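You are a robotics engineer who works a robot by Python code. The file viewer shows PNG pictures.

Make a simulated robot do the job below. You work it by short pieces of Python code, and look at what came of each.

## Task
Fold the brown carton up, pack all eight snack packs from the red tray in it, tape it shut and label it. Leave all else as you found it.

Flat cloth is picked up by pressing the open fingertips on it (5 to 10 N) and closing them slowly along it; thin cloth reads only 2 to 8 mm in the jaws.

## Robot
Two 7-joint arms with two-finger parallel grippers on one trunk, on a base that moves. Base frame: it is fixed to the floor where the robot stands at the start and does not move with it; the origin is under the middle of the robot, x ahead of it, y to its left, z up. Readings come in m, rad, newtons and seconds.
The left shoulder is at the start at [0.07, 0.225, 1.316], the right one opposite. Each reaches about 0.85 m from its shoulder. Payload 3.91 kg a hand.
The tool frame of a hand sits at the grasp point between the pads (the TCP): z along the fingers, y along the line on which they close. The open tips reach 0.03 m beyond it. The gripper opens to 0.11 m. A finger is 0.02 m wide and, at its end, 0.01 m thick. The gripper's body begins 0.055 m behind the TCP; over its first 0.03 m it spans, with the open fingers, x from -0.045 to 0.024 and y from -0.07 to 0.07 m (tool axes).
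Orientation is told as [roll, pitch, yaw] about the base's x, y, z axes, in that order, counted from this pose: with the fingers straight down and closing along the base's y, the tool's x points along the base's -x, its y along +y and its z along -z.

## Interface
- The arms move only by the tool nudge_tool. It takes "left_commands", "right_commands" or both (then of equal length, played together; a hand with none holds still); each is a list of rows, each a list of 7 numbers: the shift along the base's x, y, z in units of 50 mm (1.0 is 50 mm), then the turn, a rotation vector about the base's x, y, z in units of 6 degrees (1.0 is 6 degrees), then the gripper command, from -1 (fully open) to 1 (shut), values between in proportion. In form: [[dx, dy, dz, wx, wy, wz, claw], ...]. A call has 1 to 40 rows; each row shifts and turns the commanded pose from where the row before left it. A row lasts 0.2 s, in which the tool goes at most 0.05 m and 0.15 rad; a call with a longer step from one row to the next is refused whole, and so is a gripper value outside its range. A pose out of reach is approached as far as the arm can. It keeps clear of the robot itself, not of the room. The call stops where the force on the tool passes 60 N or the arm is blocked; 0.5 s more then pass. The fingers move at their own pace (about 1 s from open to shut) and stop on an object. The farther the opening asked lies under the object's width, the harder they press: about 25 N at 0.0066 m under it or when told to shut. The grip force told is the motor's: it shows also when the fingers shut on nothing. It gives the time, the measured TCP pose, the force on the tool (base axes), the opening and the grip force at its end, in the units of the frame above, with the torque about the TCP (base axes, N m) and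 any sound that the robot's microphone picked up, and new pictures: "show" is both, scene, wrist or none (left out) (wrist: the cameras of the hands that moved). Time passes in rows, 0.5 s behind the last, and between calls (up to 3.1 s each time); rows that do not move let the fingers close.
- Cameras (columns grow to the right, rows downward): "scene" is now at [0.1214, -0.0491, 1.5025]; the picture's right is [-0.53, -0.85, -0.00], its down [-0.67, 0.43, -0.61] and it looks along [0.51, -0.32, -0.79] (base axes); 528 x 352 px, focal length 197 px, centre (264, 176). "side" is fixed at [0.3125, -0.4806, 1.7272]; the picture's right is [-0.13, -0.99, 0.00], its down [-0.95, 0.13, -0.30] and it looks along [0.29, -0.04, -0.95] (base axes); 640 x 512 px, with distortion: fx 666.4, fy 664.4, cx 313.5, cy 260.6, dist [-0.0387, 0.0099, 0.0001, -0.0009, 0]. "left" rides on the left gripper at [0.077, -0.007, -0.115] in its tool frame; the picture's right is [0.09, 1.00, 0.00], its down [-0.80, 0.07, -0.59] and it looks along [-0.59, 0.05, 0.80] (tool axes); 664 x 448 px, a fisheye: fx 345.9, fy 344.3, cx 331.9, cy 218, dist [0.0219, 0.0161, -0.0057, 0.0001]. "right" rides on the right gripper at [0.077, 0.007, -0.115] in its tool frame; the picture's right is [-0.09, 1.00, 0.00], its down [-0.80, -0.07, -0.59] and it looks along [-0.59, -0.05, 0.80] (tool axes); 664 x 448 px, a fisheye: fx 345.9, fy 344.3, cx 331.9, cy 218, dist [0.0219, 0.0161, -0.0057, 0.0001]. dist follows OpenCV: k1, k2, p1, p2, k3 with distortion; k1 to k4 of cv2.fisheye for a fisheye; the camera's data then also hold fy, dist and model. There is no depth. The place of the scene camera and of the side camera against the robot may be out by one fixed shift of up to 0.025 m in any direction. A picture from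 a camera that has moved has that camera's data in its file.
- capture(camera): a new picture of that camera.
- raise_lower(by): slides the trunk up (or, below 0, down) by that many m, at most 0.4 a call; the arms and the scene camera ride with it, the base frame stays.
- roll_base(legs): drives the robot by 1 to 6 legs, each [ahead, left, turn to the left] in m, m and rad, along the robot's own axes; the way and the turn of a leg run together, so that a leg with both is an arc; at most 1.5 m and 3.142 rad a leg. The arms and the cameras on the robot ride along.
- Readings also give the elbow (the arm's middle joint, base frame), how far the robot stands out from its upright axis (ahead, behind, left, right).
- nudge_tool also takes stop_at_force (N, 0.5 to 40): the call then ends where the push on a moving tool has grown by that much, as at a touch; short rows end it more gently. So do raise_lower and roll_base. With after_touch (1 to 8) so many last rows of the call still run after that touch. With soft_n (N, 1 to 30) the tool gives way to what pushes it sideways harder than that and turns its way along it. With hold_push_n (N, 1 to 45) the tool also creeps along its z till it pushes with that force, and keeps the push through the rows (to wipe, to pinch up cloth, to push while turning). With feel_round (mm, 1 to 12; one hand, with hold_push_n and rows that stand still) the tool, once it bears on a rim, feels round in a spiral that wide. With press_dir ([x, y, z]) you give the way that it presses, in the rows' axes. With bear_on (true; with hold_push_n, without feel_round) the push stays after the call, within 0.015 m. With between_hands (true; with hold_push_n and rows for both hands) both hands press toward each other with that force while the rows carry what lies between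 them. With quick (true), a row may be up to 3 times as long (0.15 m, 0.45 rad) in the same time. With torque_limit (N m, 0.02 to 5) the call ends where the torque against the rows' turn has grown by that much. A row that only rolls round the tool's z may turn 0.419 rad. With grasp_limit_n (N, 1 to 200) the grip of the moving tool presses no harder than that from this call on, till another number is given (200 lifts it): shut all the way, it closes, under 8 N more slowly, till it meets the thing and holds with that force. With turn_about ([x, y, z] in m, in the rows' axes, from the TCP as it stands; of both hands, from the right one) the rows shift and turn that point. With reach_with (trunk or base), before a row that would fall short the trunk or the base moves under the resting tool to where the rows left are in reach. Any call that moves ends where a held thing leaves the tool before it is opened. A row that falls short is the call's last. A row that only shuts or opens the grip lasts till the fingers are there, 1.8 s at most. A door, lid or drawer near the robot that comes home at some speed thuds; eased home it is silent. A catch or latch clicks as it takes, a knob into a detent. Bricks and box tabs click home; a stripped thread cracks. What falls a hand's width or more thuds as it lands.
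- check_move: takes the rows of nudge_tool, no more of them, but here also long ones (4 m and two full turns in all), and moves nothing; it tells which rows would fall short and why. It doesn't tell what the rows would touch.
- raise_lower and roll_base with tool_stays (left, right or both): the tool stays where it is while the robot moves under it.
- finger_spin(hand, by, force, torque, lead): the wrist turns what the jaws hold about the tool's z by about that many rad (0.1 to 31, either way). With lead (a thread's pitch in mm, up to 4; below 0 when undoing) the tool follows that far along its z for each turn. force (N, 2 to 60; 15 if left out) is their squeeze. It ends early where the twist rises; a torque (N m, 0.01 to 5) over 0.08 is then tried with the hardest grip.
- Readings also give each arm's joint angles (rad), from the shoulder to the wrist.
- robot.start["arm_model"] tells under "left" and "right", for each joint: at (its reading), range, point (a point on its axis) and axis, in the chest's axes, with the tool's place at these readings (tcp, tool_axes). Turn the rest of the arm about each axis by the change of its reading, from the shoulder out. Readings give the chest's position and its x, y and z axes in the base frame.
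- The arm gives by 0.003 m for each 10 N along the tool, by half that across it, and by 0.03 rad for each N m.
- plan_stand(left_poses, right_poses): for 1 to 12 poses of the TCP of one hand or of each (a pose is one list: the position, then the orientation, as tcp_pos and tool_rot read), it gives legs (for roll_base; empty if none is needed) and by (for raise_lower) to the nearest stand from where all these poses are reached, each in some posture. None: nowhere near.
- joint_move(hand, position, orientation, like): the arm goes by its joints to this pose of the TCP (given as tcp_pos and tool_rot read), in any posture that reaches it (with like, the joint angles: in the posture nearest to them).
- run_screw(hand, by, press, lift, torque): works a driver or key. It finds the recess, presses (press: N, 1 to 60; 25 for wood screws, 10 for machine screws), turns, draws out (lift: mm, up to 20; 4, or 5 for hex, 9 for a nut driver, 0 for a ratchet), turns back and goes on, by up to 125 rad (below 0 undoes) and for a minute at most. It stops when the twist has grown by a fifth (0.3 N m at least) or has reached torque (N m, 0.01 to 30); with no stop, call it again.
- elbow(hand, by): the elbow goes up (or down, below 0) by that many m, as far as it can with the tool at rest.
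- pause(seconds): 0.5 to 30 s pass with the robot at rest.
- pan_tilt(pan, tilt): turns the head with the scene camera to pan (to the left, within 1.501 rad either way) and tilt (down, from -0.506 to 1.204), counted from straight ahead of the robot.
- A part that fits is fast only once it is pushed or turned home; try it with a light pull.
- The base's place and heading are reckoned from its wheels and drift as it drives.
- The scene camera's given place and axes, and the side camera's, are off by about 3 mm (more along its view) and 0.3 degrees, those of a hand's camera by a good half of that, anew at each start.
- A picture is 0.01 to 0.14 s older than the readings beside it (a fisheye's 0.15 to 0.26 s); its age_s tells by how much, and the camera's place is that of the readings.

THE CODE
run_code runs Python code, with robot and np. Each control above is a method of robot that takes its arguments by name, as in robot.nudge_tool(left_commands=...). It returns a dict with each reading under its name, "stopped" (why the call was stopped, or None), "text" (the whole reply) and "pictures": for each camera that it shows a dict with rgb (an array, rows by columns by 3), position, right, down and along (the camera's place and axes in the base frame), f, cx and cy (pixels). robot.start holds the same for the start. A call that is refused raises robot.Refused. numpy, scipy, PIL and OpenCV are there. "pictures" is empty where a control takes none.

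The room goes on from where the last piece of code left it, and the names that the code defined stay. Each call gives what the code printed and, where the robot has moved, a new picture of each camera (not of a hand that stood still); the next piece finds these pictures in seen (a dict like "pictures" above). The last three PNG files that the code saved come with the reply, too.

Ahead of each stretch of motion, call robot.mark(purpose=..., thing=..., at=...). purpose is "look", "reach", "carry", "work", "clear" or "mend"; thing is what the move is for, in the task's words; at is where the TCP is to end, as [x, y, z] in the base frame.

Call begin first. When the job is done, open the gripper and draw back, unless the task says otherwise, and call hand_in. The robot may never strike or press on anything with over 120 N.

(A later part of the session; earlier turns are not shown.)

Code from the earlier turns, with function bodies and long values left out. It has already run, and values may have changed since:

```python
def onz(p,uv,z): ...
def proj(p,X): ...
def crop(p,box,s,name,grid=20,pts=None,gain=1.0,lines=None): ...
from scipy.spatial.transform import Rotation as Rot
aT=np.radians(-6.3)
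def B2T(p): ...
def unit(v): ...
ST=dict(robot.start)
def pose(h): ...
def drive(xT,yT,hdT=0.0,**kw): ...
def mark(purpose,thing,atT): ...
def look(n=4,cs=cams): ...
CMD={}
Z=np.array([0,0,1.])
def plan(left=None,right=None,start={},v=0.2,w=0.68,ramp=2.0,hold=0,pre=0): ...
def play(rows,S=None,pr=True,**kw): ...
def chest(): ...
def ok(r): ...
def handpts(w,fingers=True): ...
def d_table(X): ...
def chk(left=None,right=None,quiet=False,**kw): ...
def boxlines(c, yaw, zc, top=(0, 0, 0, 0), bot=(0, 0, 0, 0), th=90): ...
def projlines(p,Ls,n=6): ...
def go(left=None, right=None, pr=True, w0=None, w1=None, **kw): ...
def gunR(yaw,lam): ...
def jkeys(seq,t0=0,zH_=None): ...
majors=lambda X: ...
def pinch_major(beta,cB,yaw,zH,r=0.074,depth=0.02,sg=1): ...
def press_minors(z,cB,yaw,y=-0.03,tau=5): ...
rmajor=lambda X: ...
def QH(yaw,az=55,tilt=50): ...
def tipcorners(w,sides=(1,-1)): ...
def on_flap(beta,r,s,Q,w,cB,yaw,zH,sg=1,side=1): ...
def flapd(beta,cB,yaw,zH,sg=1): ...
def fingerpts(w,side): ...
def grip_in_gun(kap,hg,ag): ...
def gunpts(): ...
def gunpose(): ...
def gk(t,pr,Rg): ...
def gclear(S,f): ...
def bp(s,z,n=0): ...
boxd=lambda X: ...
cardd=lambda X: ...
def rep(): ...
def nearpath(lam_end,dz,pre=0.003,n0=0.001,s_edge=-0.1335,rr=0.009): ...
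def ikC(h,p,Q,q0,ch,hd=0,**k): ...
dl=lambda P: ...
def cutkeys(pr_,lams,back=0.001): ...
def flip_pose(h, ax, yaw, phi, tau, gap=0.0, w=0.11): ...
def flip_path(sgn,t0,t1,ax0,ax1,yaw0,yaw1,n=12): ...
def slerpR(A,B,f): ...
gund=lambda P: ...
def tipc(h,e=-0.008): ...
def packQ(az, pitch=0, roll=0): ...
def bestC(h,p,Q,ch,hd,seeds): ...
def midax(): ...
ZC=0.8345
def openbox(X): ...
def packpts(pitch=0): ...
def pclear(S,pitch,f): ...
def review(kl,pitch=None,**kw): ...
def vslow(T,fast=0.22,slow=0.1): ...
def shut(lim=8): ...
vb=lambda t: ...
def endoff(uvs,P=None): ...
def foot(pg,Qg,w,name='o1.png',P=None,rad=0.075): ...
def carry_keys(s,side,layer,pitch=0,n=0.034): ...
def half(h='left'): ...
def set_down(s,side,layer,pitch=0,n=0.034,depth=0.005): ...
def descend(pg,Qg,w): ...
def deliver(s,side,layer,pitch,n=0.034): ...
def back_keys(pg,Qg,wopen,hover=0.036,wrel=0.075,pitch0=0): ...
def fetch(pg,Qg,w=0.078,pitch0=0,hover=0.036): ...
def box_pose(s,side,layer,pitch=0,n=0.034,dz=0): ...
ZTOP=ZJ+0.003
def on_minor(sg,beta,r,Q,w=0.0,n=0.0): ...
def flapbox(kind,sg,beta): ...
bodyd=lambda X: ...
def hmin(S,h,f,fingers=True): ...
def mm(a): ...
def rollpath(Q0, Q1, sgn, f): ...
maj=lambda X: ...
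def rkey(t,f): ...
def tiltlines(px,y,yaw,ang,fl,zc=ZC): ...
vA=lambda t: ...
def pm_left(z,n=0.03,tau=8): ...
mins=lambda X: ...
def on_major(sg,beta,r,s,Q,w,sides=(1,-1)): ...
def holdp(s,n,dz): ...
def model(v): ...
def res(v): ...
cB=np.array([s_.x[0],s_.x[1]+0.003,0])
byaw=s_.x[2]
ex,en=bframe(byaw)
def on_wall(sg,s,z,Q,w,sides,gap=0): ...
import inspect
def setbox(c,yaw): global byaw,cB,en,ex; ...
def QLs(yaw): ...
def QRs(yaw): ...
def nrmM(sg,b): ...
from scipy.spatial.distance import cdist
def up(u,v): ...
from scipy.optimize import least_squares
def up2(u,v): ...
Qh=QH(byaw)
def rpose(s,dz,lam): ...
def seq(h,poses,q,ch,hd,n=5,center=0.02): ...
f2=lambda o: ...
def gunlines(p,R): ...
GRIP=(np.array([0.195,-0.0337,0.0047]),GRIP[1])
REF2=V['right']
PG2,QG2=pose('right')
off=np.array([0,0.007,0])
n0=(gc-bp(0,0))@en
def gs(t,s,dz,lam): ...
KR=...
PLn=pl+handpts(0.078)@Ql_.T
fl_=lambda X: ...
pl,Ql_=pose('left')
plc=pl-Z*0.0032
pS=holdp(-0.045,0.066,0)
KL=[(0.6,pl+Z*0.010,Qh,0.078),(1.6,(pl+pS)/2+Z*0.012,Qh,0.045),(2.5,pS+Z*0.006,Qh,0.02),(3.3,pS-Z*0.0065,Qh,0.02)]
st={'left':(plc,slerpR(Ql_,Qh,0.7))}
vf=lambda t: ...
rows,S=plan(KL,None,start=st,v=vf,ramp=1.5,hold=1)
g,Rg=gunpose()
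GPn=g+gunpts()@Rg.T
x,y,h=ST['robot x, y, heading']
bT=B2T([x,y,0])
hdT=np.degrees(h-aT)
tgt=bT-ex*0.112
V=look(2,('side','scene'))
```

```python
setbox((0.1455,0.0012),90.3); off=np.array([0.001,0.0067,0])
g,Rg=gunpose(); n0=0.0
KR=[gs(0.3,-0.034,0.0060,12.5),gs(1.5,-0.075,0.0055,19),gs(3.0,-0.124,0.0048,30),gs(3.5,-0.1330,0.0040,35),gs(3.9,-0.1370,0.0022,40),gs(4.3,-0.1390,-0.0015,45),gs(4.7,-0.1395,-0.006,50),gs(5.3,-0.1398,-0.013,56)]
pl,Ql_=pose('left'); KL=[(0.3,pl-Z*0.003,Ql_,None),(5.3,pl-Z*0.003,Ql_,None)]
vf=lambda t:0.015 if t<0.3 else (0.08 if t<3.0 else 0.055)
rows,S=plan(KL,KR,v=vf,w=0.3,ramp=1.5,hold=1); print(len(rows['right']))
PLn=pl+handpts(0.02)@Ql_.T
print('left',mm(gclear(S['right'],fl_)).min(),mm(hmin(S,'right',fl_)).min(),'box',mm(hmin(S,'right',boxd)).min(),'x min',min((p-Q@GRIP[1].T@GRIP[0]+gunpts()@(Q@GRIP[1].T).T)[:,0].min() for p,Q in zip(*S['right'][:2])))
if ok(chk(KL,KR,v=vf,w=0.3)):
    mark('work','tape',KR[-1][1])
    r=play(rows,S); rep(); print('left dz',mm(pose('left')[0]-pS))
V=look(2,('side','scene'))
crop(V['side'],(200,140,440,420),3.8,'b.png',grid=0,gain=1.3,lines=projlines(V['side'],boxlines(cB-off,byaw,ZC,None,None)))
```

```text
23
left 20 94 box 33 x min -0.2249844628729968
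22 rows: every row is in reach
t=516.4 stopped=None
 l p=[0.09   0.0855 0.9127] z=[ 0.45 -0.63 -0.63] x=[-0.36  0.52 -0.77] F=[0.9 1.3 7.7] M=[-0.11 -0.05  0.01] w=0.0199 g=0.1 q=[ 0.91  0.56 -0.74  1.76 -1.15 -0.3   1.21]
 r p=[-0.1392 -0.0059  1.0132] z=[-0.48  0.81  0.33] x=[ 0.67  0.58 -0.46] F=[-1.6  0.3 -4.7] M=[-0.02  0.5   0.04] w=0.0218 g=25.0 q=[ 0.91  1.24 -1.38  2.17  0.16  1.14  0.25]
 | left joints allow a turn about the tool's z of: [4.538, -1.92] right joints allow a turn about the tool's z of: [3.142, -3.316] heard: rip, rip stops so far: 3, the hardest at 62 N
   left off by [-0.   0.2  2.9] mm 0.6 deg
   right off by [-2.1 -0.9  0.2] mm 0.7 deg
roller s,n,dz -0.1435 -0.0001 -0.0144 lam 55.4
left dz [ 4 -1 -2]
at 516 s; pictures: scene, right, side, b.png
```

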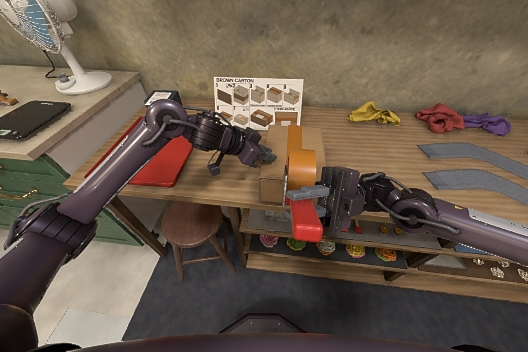

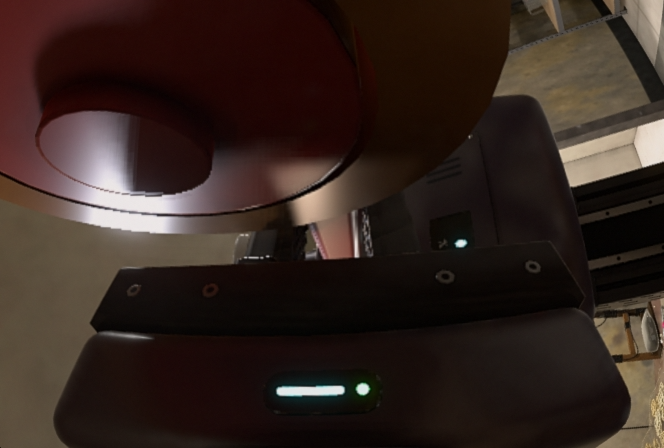

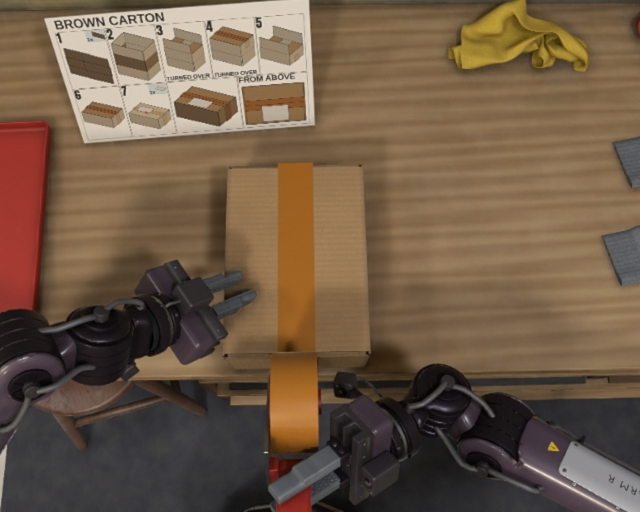

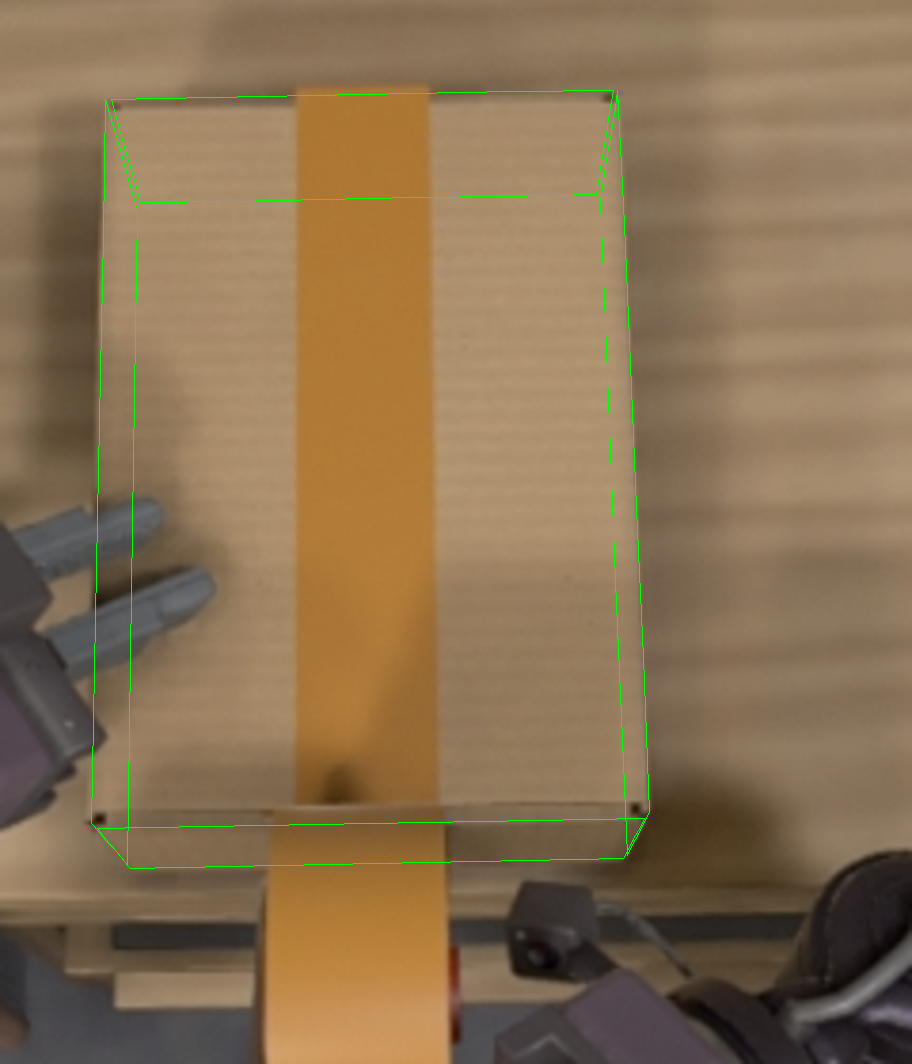

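```python
pl,Ql_=pose('left'); KL=[(1,pl-Z*0.003,Ql_,None),(2,pl-Z*0.003,Ql_,None)]
st={'right':CMD['right']}
KR=[gs(1,-0.1385,-0.012,57),gs(2,-0.1350,-0.011,58)]
mark('work','tape',KR[-1][1])
r=go(KL,KR,start=st,v=0.015,ramp=1,hold=2); rep(); print('left dz',mm(pose('left')[0]-pS))
V=look(2,('side',))
crop(V['side'],(200,140,440,420),3.8,'b.png',grid=0,gain=1.3,lines=projlines(V['side'],boxlines(cB-off,byaw,ZC,None,None)))
```

```text
t=517.4 stopped=None
 l p=[0.091  0.0847 0.9109] z=[ 0.45 -0.63 -0.63] x=[-0.36  0.51 -0.78] F=[-0.8 -0.3 11.7] M=[-0.2  -0.07 -0.02] w=0.0199 g=0.0 q=[ 0.9   0.56 -0.74  1.76 -1.14 -0.3   1.21]
 r p=[-0.1405 -0.0058  1.0101] z=[-0.49  0.81  0.32] x=[ 0.68  0.58 -0.45] F=[-4.   0.3 -3.6] M=[-0.03  0.79 -0.04] w=0.0224 g=25.1 q=[ 0.92  1.24 -1.39  2.17  0.14  1.15  0.22]
 | left joints allow a turn about the tool's z of: [4.538, -1.92] right joints allow a turn about the tool's z of: [2.967, -3.316] heard: rip stops so far: 3, the hardest at 62 N
   left off by [ 1.  -0.8  1.2] mm 0.5 deg
   right off by [-3.5 -0.8  0.2] mm 1.6 deg
roller s,n,dz -0.1423 -0.0003 -0.0149 lam 56.4
left dz [ 5 -1 -4]
at 517 s; pictures: scene, side, b.png
```

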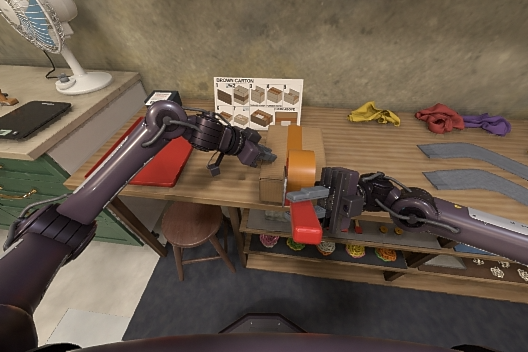

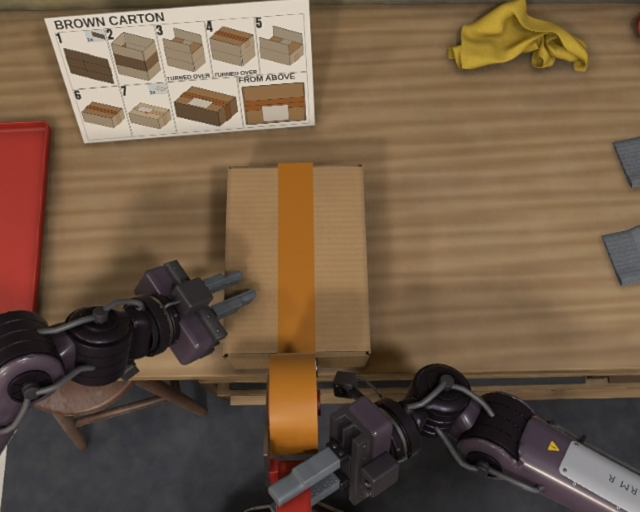

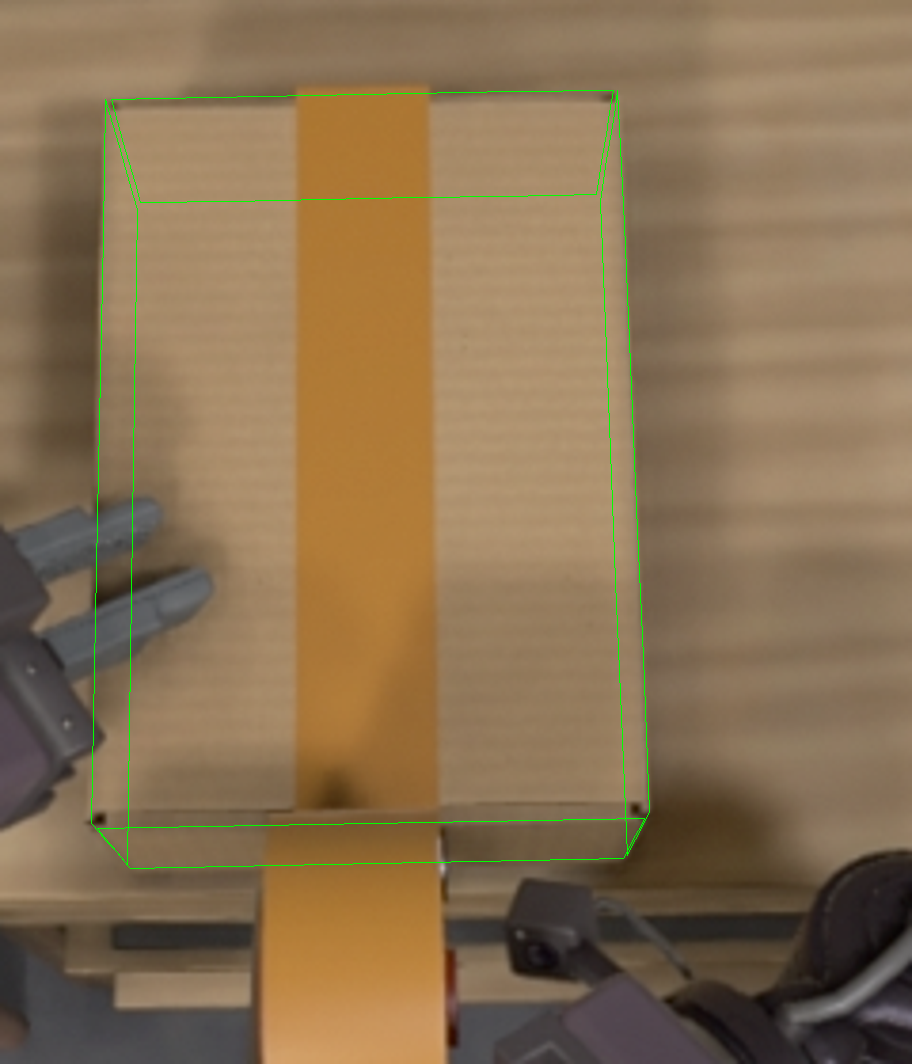

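```python
st={'right':CMD['right']}
KR=[gs(0.5,-0.1340,-0.015,58.5),gs(3,-0.1340,-0.052,61)]
if ok(chk(None,KR,start=st,v=0.03)):
    mark('work','tape',KR[-1][1])
    r=go(None,KR,start=st,v=0.03,ramp=1.5,hold=1); rep(); print('left dz',mm(pose('left')[0]-pS))
V=look(2,('side','scene'))
crop(V['side'],(200,140,440,420),3.8,'b.png',grid=0,gain=1.3,lines=projlines(V['side'],boxlines(cB-off,byaw,ZC,None,None)))
crop(V['scene'],(240,115,385,260),6,'a.png',grid=0,gain=1.3)
for lam in (45,40,36,32,28):
    k=gs(0,-0.1445,-0.055,lam); print(lam,mm(boxd(k[1]+handpts(0.022)@k[2].T).min()),mm(d_table(k[1]+handpts(0.022)@k[2].T).min()))
```

```text
10 rows: every row is in reach
t=519.5 stopped=None
 l p=[0.0912 0.0848 0.9109] z=[ 0.45 -0.63 -0.63] x=[-0.36  0.51 -0.78] F=[ 0.3 -0.9 11.3] M=[-0.19 -0.1   0.  ] w=0.0199 g=0.1 q=[ 0.9   0.56 -0.74  1.77 -1.14 -0.3   1.21]
 r p=[-0.1448 -0.0053  0.96  ] z=[-0.5   0.81  0.29] x=[ 0.7   0.58 -0.41] F=[-2.2  0.3 -4.8] M=[-0.03  0.77 -0.01] w=0.0229 g=25.5 q=[ 0.93  1.2  -1.49  2.09  0.02  1.19 -0.03]
 | right joints allow a turn about the tool's z of: [3.491, -3.142] heard: rip, snap, rip stops so far: 3, the hardest at 62 N
   right off by [-2.1 -0.3 -1. ] mm 1.2 deg
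roller s,n,dz -0.1387 0.0002 -0.0562 lam 59.8
left dz [ 5 -1 -4]
45 11 86
40 7 87
36 4 88
32 1 88
28 -3 89
at 520 s; pictures: scene, right, side, b.png, a.png
```

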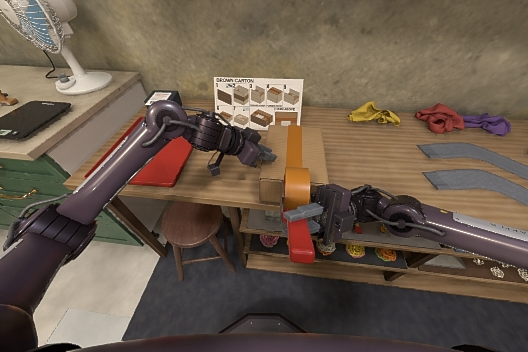

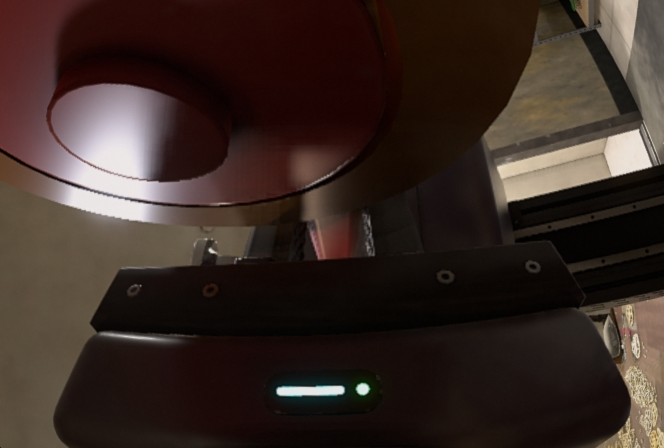

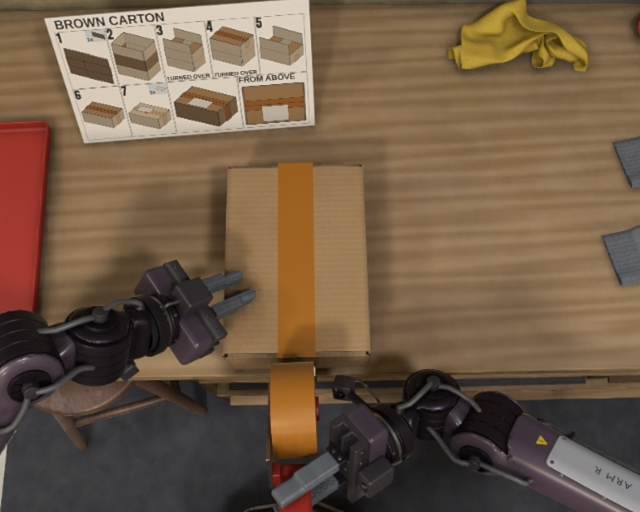

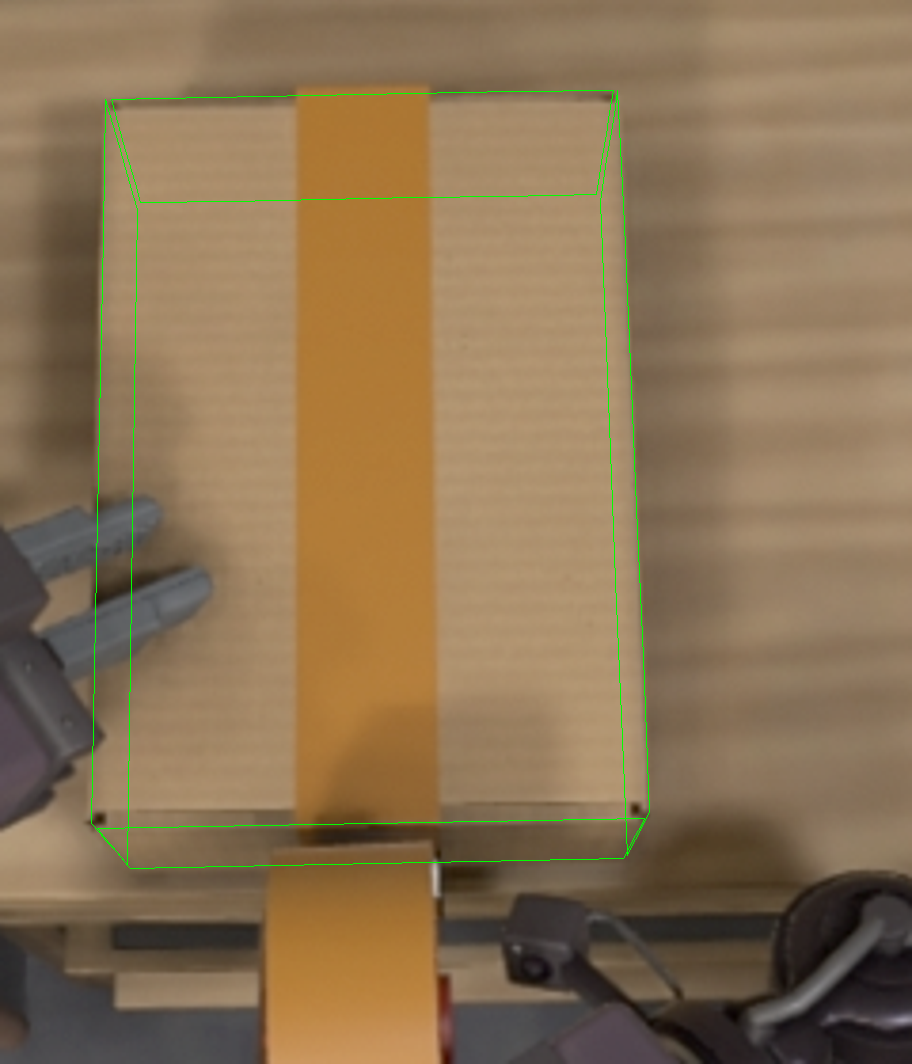

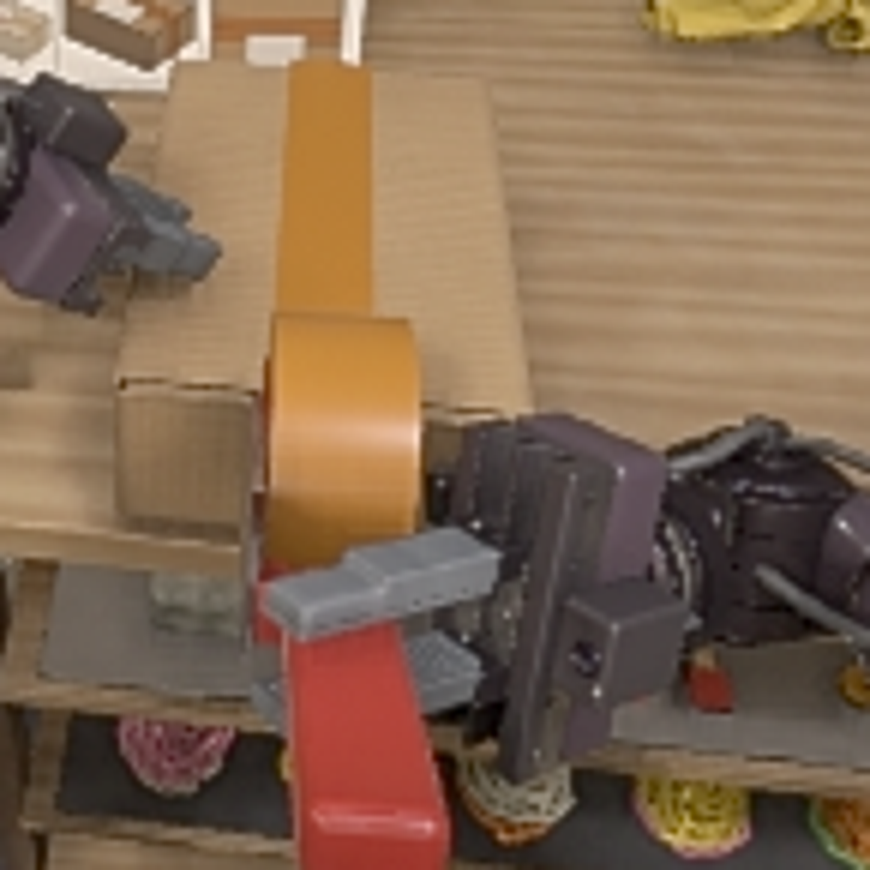

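```python
V=look(4,('right','side','scene'))
import cv2
def edges(P):
    a=P['rgb'].astype(float); R,G,B=a[...,0],a[...,1],a[...,2]
    return ((G-B)/(R+G+B+10))
e0,e1=edges(REF2),edges(V['right'])
a=np.hstack([REF2['rgb'][:290,:560],V['right']['rgb'][:290,:560]]); a=(255*(a/255.)**(1/1.8)).astype(np.uint8)
crop(a[:,:560],(0,0,560,290),2,'a.png',grid=20); crop(a[:,560:],(0,0,560,290),2,'b.png',grid=20)
g,Rg=gunpose()
crop(V['side'],(255,340,375,512),6,'c.png',grid=0,gain=1.3,lines=projlines(V['side'],gunlines(g-off,Rg),3))
```

```text
at 520 s; pictures: a.png, b.png, c.png
```

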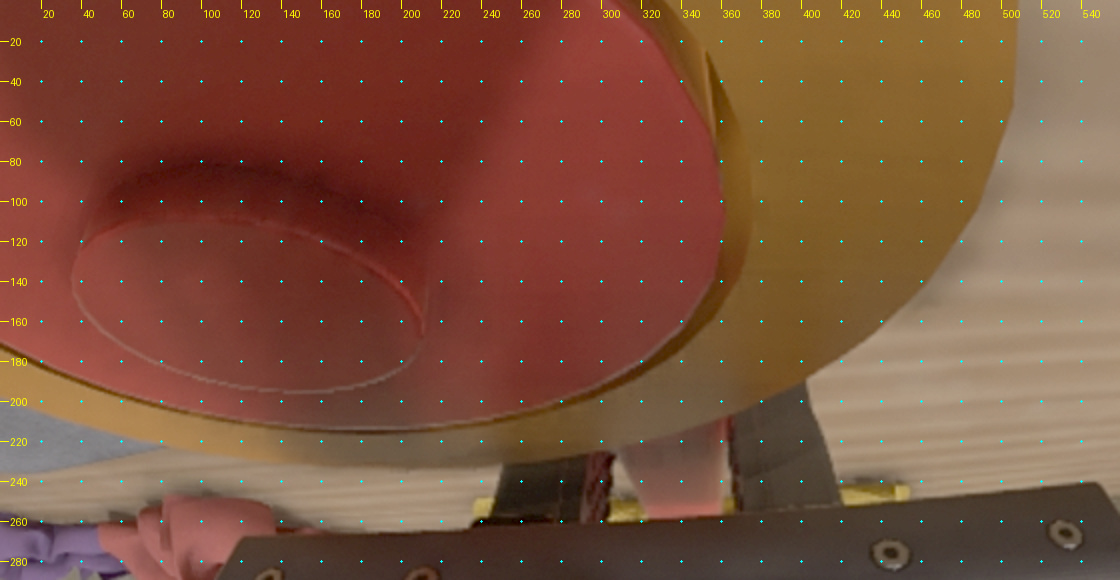

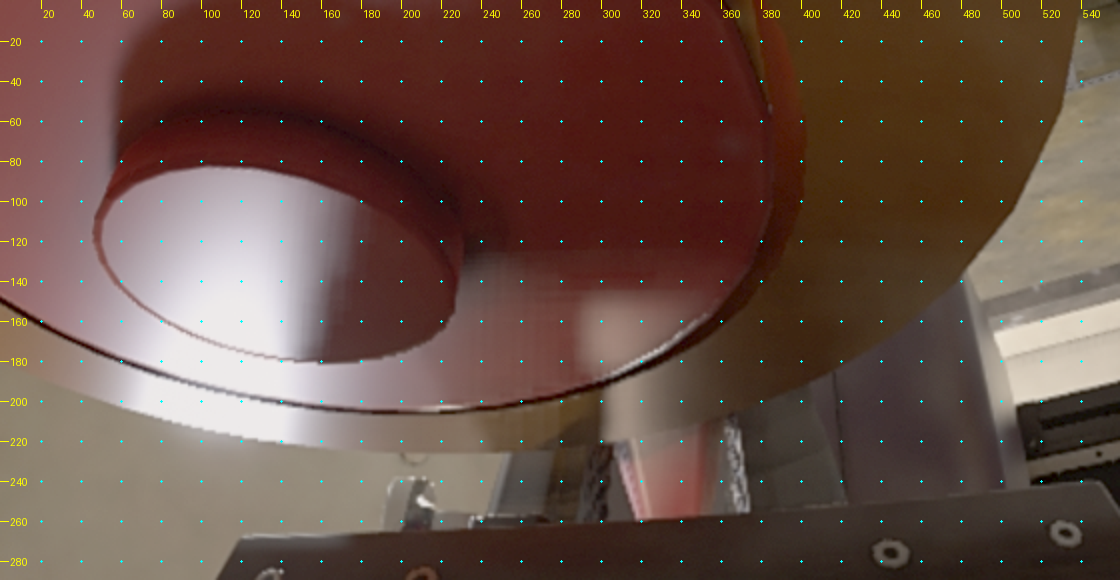

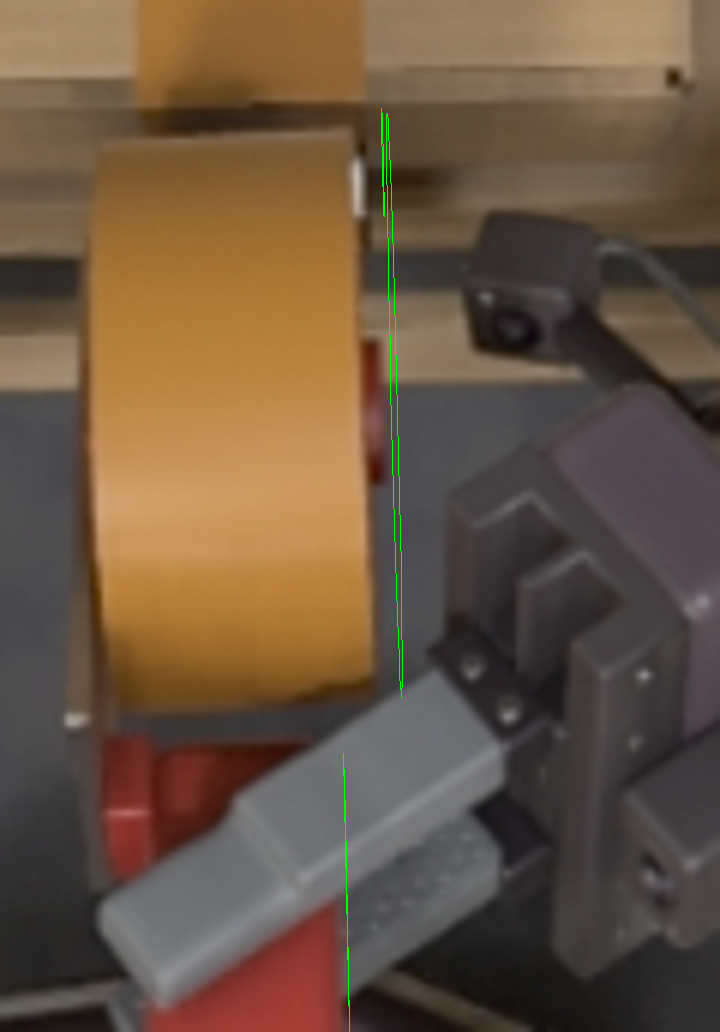

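```python
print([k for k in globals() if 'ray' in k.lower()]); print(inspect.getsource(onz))
ptsRef=[[(35.5,138),(48,118),(100,107),(160,115),(211,164),(200,184),(145,195),(90,186),(50,163)],[(0,172),(80,202),(180,214),(260,208),(320,180),(357,137),(361,105),(345,45),(312,0)],[(0,203),(90,223),(200,232),(300,225),(400,189),(460,141),(490,100),(506,52)]]
ptsNow=[[(46.5,116),(60,93),(110,82),(170,90),(215,113),(228,140),(215,168),(160,180),(100,170),(60,144)],[(0,148),(80,187),(200,205),(300,190),(360,150),(383,105),(383,55),(360,0)],[(20,187),(120,214),(240,225),(320,218),(400,193),(480,141),(508,100),(531,52),(536,0)]]
def rays_in_gun(P,pts,hp,hQ):
    Rg=hQ@GRIP[1].T; g=hp-Rg@GRIP[0]; c=np.array(P['position']); out=[]
    for L in pts:
        D=[]
        for uv in L:
            X=np.array(onz(P,uv,c[2]-1.0)); d=unit(X-c); d=d if d@np.array(P['along'])>0 else -d; D.append(Rg.T@d)
        out.append(np.array(D))
    return Rg.T@(c-g),out
cR,dR=rays_in_gun(REF2,ptsRef,PG2,QG2); cN,dN=rays_in_gun(V['right'],ptsNow,*pose('right')); print(cR,cN)
def hit(c,D,z): return (c+D*((z-c[2])/D[:,2])[:,None])[:,:2]
def resA(x):
    cx,cy,r0,z0,r1,z1,z2=x; return np.r_[np.linalg.norm(hit(cR,dR[0],z0)-[cx,cy],axis=1)-r0,np.linalg.norm(hit(cR,dR[1],z1)-[cx,cy],axis=1)-r1,np.linalg.norm(hit(cR,dR[2],z2)-[cx,cy],axis=1)-0.055]
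A=least_squares(resA,[0.1046,-0.06,0.013,0.03,0.038,0.027,0.025]); print(A.x.round(4),np.abs(A.fun).max())
def fitgrip(cN,dN):
    cx,cy,r0,z0,r1,z1,z2=A.x
    def tf(x): Rm=Rot.from_rotvec(x[:3]).as_matrix(); return Rm,GRIP[0]+np.array([x[3],0,x[4]])+Rm@(cN-GRIP[0])
    def res(x):
        Rm,c=tf(x); return np.r_[np.concatenate([np.linalg.norm(hit(c,D@Rm.T,z)-[cx,cy],axis=1)-r for D,r,z in zip(dN,(r0,r1,0.055),(z0,z1,z2))]),x[3:]*0.3]
    B=least_squares(res,np.zeros(5)); Rm,_=tf(B.x); print('rot deg',np.degrees(B.x[:3]).round(2),'t',B.x[3:].round(4),'res',np.abs(B.fun).max().round(4))
    return (GRIP[0]+np.array([B.x[3],0,B.x[4]]),Rm@GRIP[1])
GRIPn=fitgrip(cN,dN)
p,Q=pose('right'); Rg=Q@GRIPn[1].T; g=p-Rg@GRIPn[0]; F=np.c_[ex,en,Z]
print('roller',((g-bp(0,ZTOP))@F).round(4),'axis',(Rg[:,2]@F).round(3),'lam',np.degrees(np.arctan2(-Rg[:,0]@ex,Rg[2,0])).round(1))
for z in (-0.026,0.026): print('roller end',((g+Rg@[0,0,z]-bp(0,ZTOP))@F).round(4),'blade end',((g+Rg@[0.0102,-0.0256,z]-bp(0,ZTOP))@F).round(4))
```

```text
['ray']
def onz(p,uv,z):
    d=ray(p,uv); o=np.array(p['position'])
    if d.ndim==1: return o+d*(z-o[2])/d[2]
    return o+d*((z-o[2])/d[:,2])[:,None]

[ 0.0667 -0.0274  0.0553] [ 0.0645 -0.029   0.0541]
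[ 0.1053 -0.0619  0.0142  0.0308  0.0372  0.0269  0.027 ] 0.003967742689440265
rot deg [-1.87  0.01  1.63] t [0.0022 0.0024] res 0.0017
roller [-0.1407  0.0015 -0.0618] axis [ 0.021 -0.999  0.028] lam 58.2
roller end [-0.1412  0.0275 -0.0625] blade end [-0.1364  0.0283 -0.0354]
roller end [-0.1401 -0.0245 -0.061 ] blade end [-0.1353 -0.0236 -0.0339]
at 520 s; pictures: none, as the robot has not moved
```

```python
st={'right':CMD['right']}
KR=[gs(1,-0.1372,-0.052,68),gs(2,-0.1395,-0.052,76),gs(2.7,-0.1405,-0.052,82)]
rows,S=plan(None,KR,start=st,w=0.3)
print(min((p-Q@GRIP[1].T@GRIP[0]+gunpts()@(Q@GRIP[1].T).T)[:,0].min() for p,Q in zip(*S['right'][:2])),chest(),mm(hmin(S,'right',d_table)).min())
if ok(chk(None,KR,start=st,w=0.3)):
    mark('mend','tape',KR[-1][1])
    r=go(None,KR,start=st,w=0.3,ramp=1.5,hold=1); rep(); print('left dz',mm(pose('left')[0]-pS))
V=look(4,('side','scene'))
crop(V['side'],(215,320,395,440),6,'b.png',grid=0,gain=1.4)
crop(V['scene'],(250,160,350,240),10,'a.png',grid=0,gain=1.4)
```

```text
-0.28216465008828173 [-0.4562  0.0189  1.0989] 71
8 rows: every row is in reach
t=521.5 stopped=None
 l p=[0.0914 0.0848 0.9109] z=[ 0.45 -0.63 -0.63] x=[-0.36  0.51 -0.78] F=[-0.2  0.5 11.8] M=[-0.19 -0.11  0.04] w=0.0199 g=0.1 q=[ 0.9   0.56 -0.74  1.77 -1.14 -0.3   1.21]
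 r p=[-0.1839 -0.0061  0.8974] z=[-0.58  0.81  0.08] x=[ 0.81  0.58 -0.12] F=[-0.   0.1 -3.2] M=[-0.07  0.32  0.02] w=0.0228 g=24.6 q=[ 1.15  1.19 -1.76  2.12 -0.29  1.08 -0.7 ]
 | right joints allow a turn about the tool's z of: [3.84, -2.443] stops so far: 3, the hardest at 62 N
   right off by [-0.6 -0.9 -0.1] mm 0.3 deg
roller s,n,dz -0.1412 -0.0008 -0.0524 lam 81.9
left dz [ 6 -1 -4]
at 522 s; pictures: scene, right, side, b.png, a.png
```

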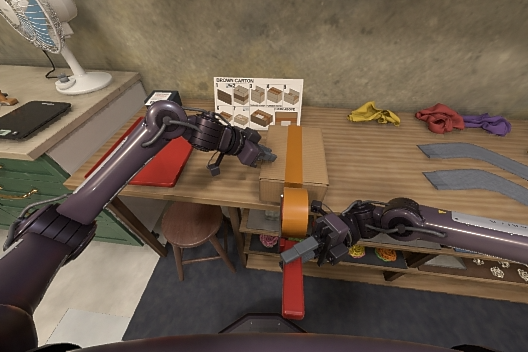

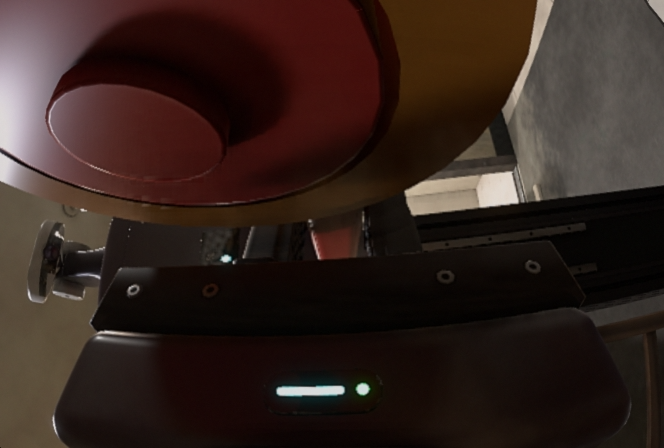

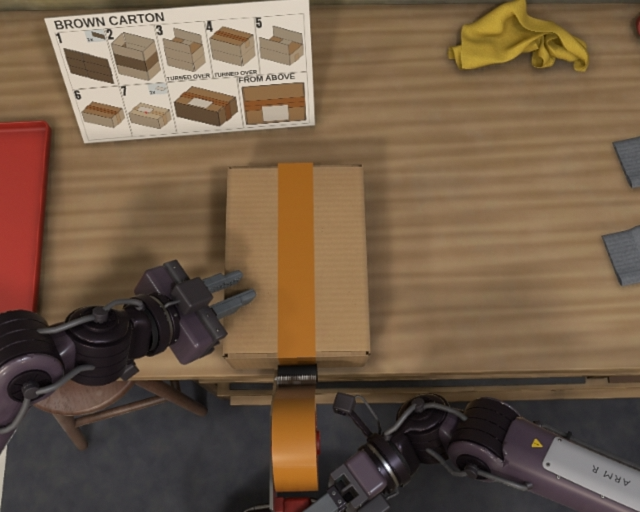

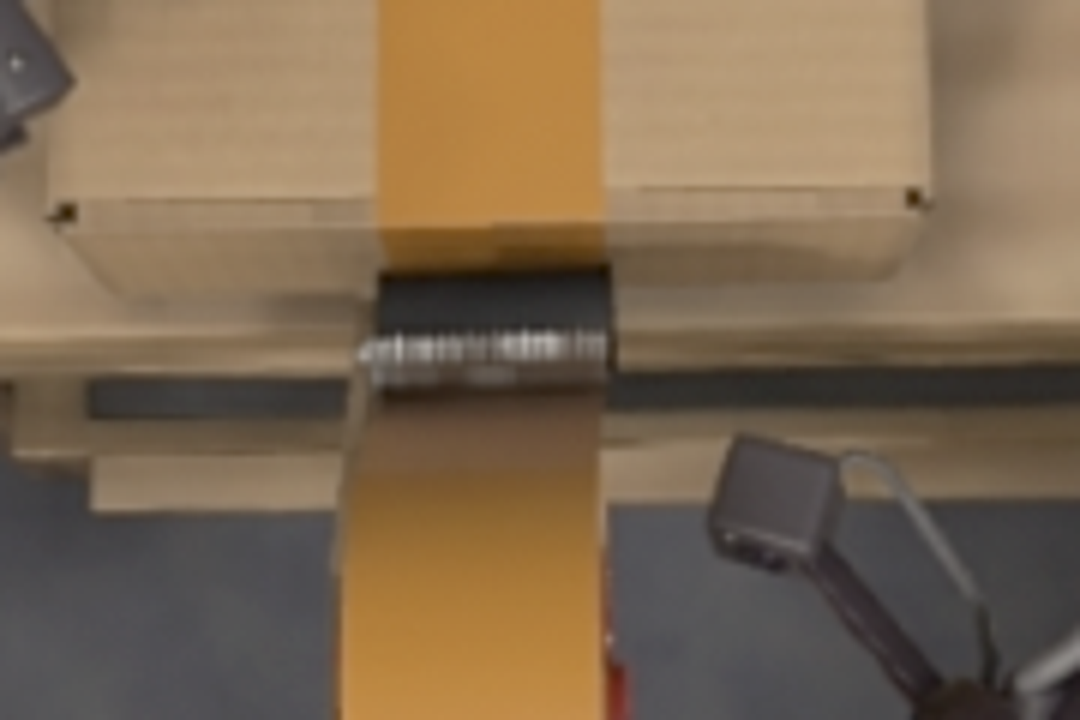

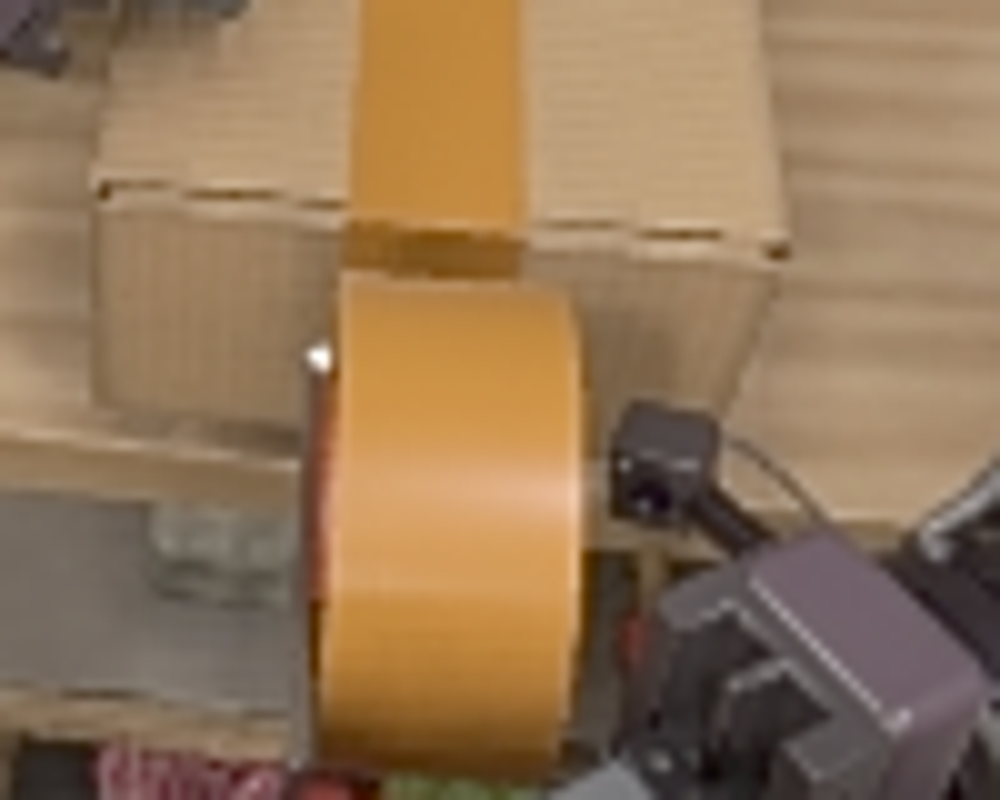

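```python
V=look(10,('side',)); P=V['side']
def gl2(g,Rg):
    A_=np.linspace(0,6.283,25); L=[[[0.012*np.cos(a),0.012*np.sin(a),z] for a in A_] for z in (-0.025,0.025)]+[[[0.0102,-0.0256,-0.026],[0.0102,-0.0256,0.026]]]+[[[0.1046+0.055*np.cos(a),-0.0606+0.055*np.sin(a),z] for a in A_] for z in (-0.024,0.024)]
    return [g+np.array(l)@Rg.T for l in L]
p,Q=pose('right')
for nm,GR in (('a.png',GRIP),('b.png',GRIPn)):
    Rg=Q@GR[1].T; g=p-Rg@GR[0]; print(((g-bp(0,ZTOP))@F).round(4))
    crop(P,(255,340,345,500),7,nm,grid=0,gain=1.4,lines=projlines(P,gl2(g-off,Rg),2)+projlines(P,boxlines(cB-off,byaw,ZC,None,None)))
crop(P,(265,345,330,380),16,'c.png',grid=0,gain=1.5,pts=proj(P,np.array([bp(-0.1335,z,n)-off for z in (0.883,0.863,0.843,0.823,0.803,0.783) for n in (0.032,-0.032)])))
```

```text
[-0.1412 -0.0008 -0.0524]
[-0.1408  0.0004 -0.0583]
at 522 s; pictures: a.png, b.png, c.png
```

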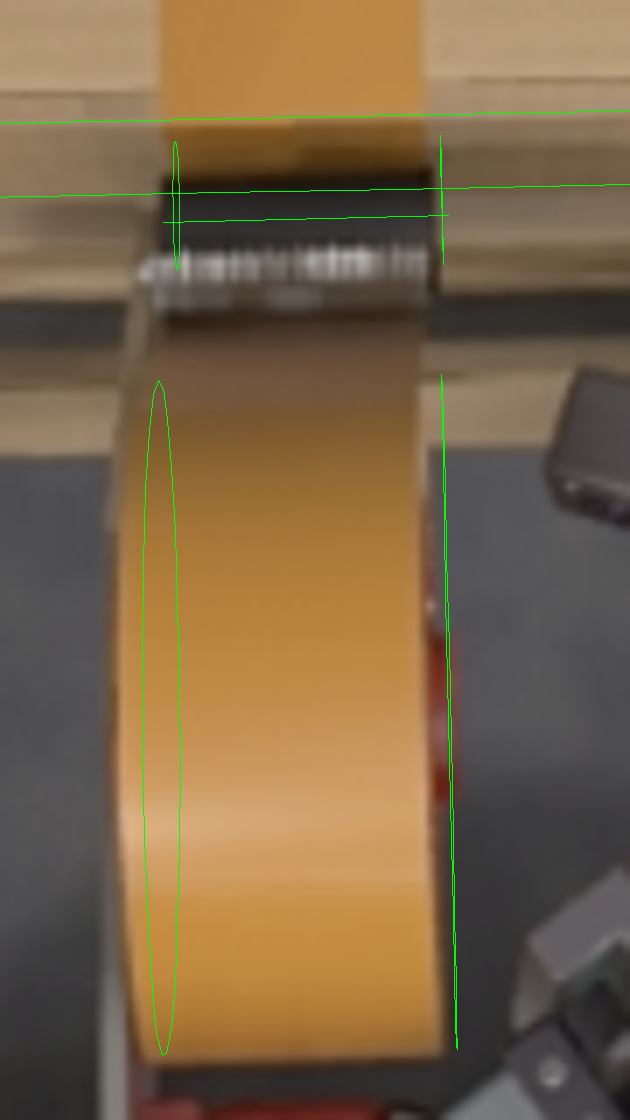

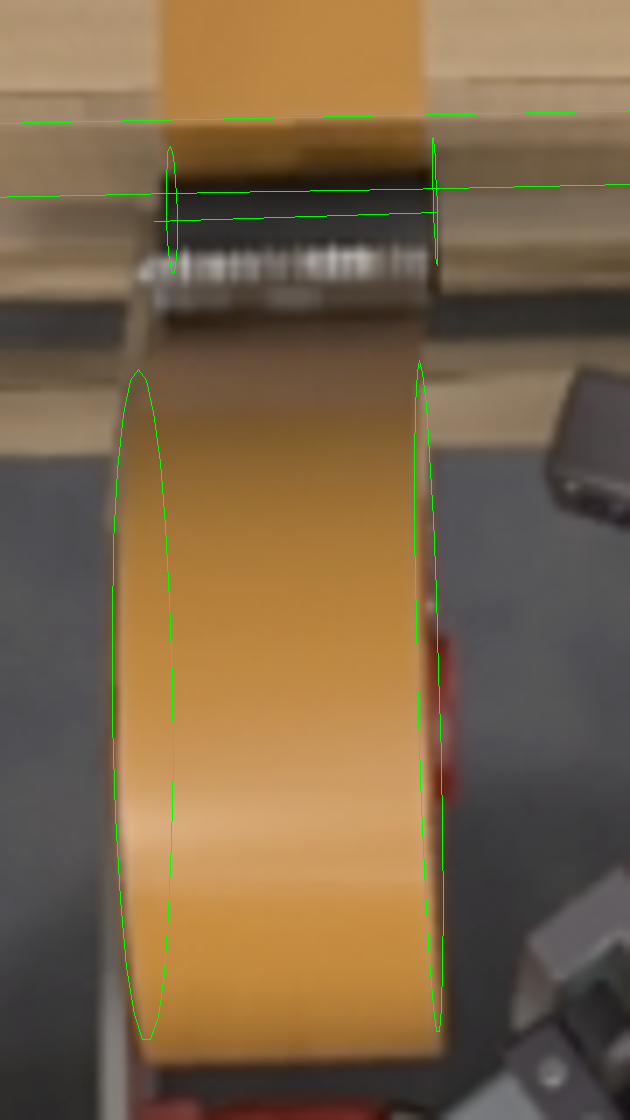

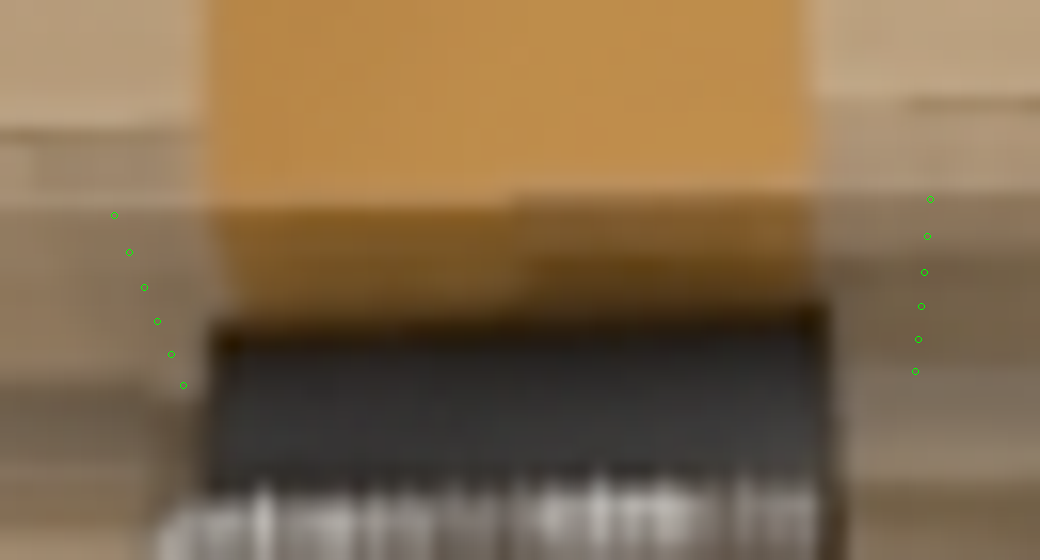

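```python
GRIP0=GRIP; GRIP=(GRIPn[0]-np.array([0.004,0,0]),GRIPn[1]); rep()
g,Rg=gunpose(); n0=(g-bp(0,0))@en; dz0=g[2]-ZTOP
KR=[gs(0.8,-0.1432,dz0,76),gs(2,-0.1425,dz0,62),gs(3.2,-0.1415,dz0,48),gs(4.2,-0.1412,dz0,38)]
rows,S=plan(None,KR,w=0.35,ramp=2); print(mm(hmin(S,'right',boxd)))
if ok(chk(None,KR,w=0.35)) and hmin(S,'right',boxd).min()>0:
    mark('work','tape',KR[-1][1])
    r=go(None,KR,w=0.35,ramp=2,hold=1); rep(); print('left dz',mm(pose('left')[0]-pS))
```

```text
roller s,n,dz -0.1448 0.0004 -0.0576 lam 80.3
[35 33 28 23 20 16 14 12 11  8  4  1 -1]
12 rows: every row is in reach
at 522 s; pictures: scene, side
```

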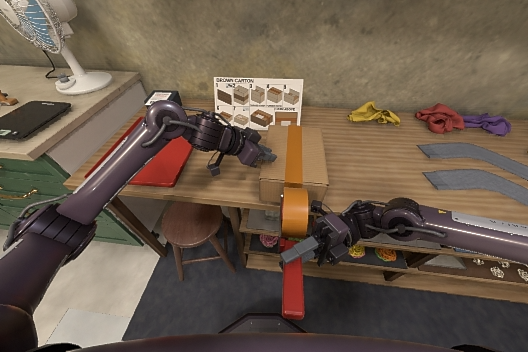

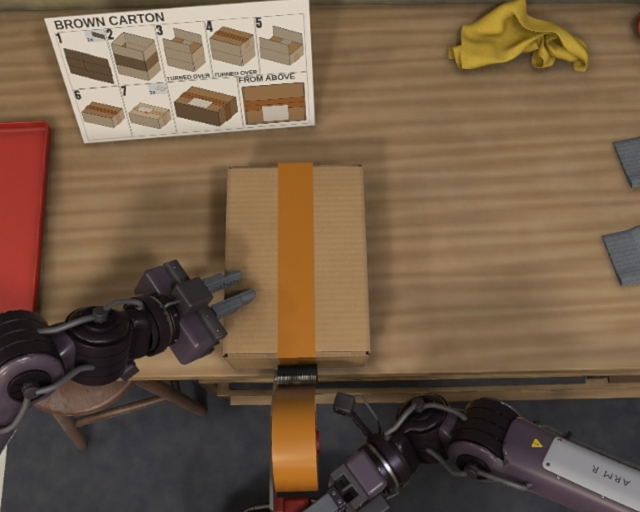

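```python
KR=[gs(0.8,-0.1432,dz0,76),gs(2,-0.1425,dz0,62),gs(3.2,-0.1415,dz0,49),gs(4.0,-0.1415,dz0,41)]
rows,S=plan(None,KR,w=0.35,ramp=2); print(mm(hmin(S,'right',boxd)))
if ok(chk(None,KR,w=0.35)) and hmin(S,'right',boxd).min()>0:
    mark('work','tape',KR[-1][1])
    r=go(None,KR,w=0.35,ramp=2,hold=1); rep(); print('left dz',mm(pose('left')[0]-pS))
```

```text
[35 33 27 23 19 16 13 12 10  7  4  2]
11 rows: every row is in reach
t=524.1 stopped=None
 l p=[0.0913 0.0851 0.9109] z=[ 0.45 -0.63 -0.63] x=[-0.36  0.51 -0.78] F=[-0.1 -0.6 12.1] M=[-0.17 -0.11  0.02] w=0.0199 g=0.2 q=[ 0.9   0.56 -0.74  1.77 -1.15 -0.3   1.21]
 r p=[-0.098  -0.0064  0.9994] z=[-0.37  0.81  0.45] x=[ 0.56  0.58 -0.59] F=[-2.7  0.1 -4.2] M=[0.04 0.69 0.14] w=0.0226 g=25.2 q=[ 0.77  1.14 -1.32  2.04  0.37  1.15  0.55]
 | right joints allow a turn about the tool's z of: [3.142, -3.84] heard: snap stops so far: 3, the hardest at 62 N
   right off by [-0.7  0.4  0.1] mm 0.7 deg
roller s,n,dz -0.144 0.0015 -0.0585 lam 40.4
left dz [ 5 -1 -4]
at 524 s; pictures: scene, right, side
```

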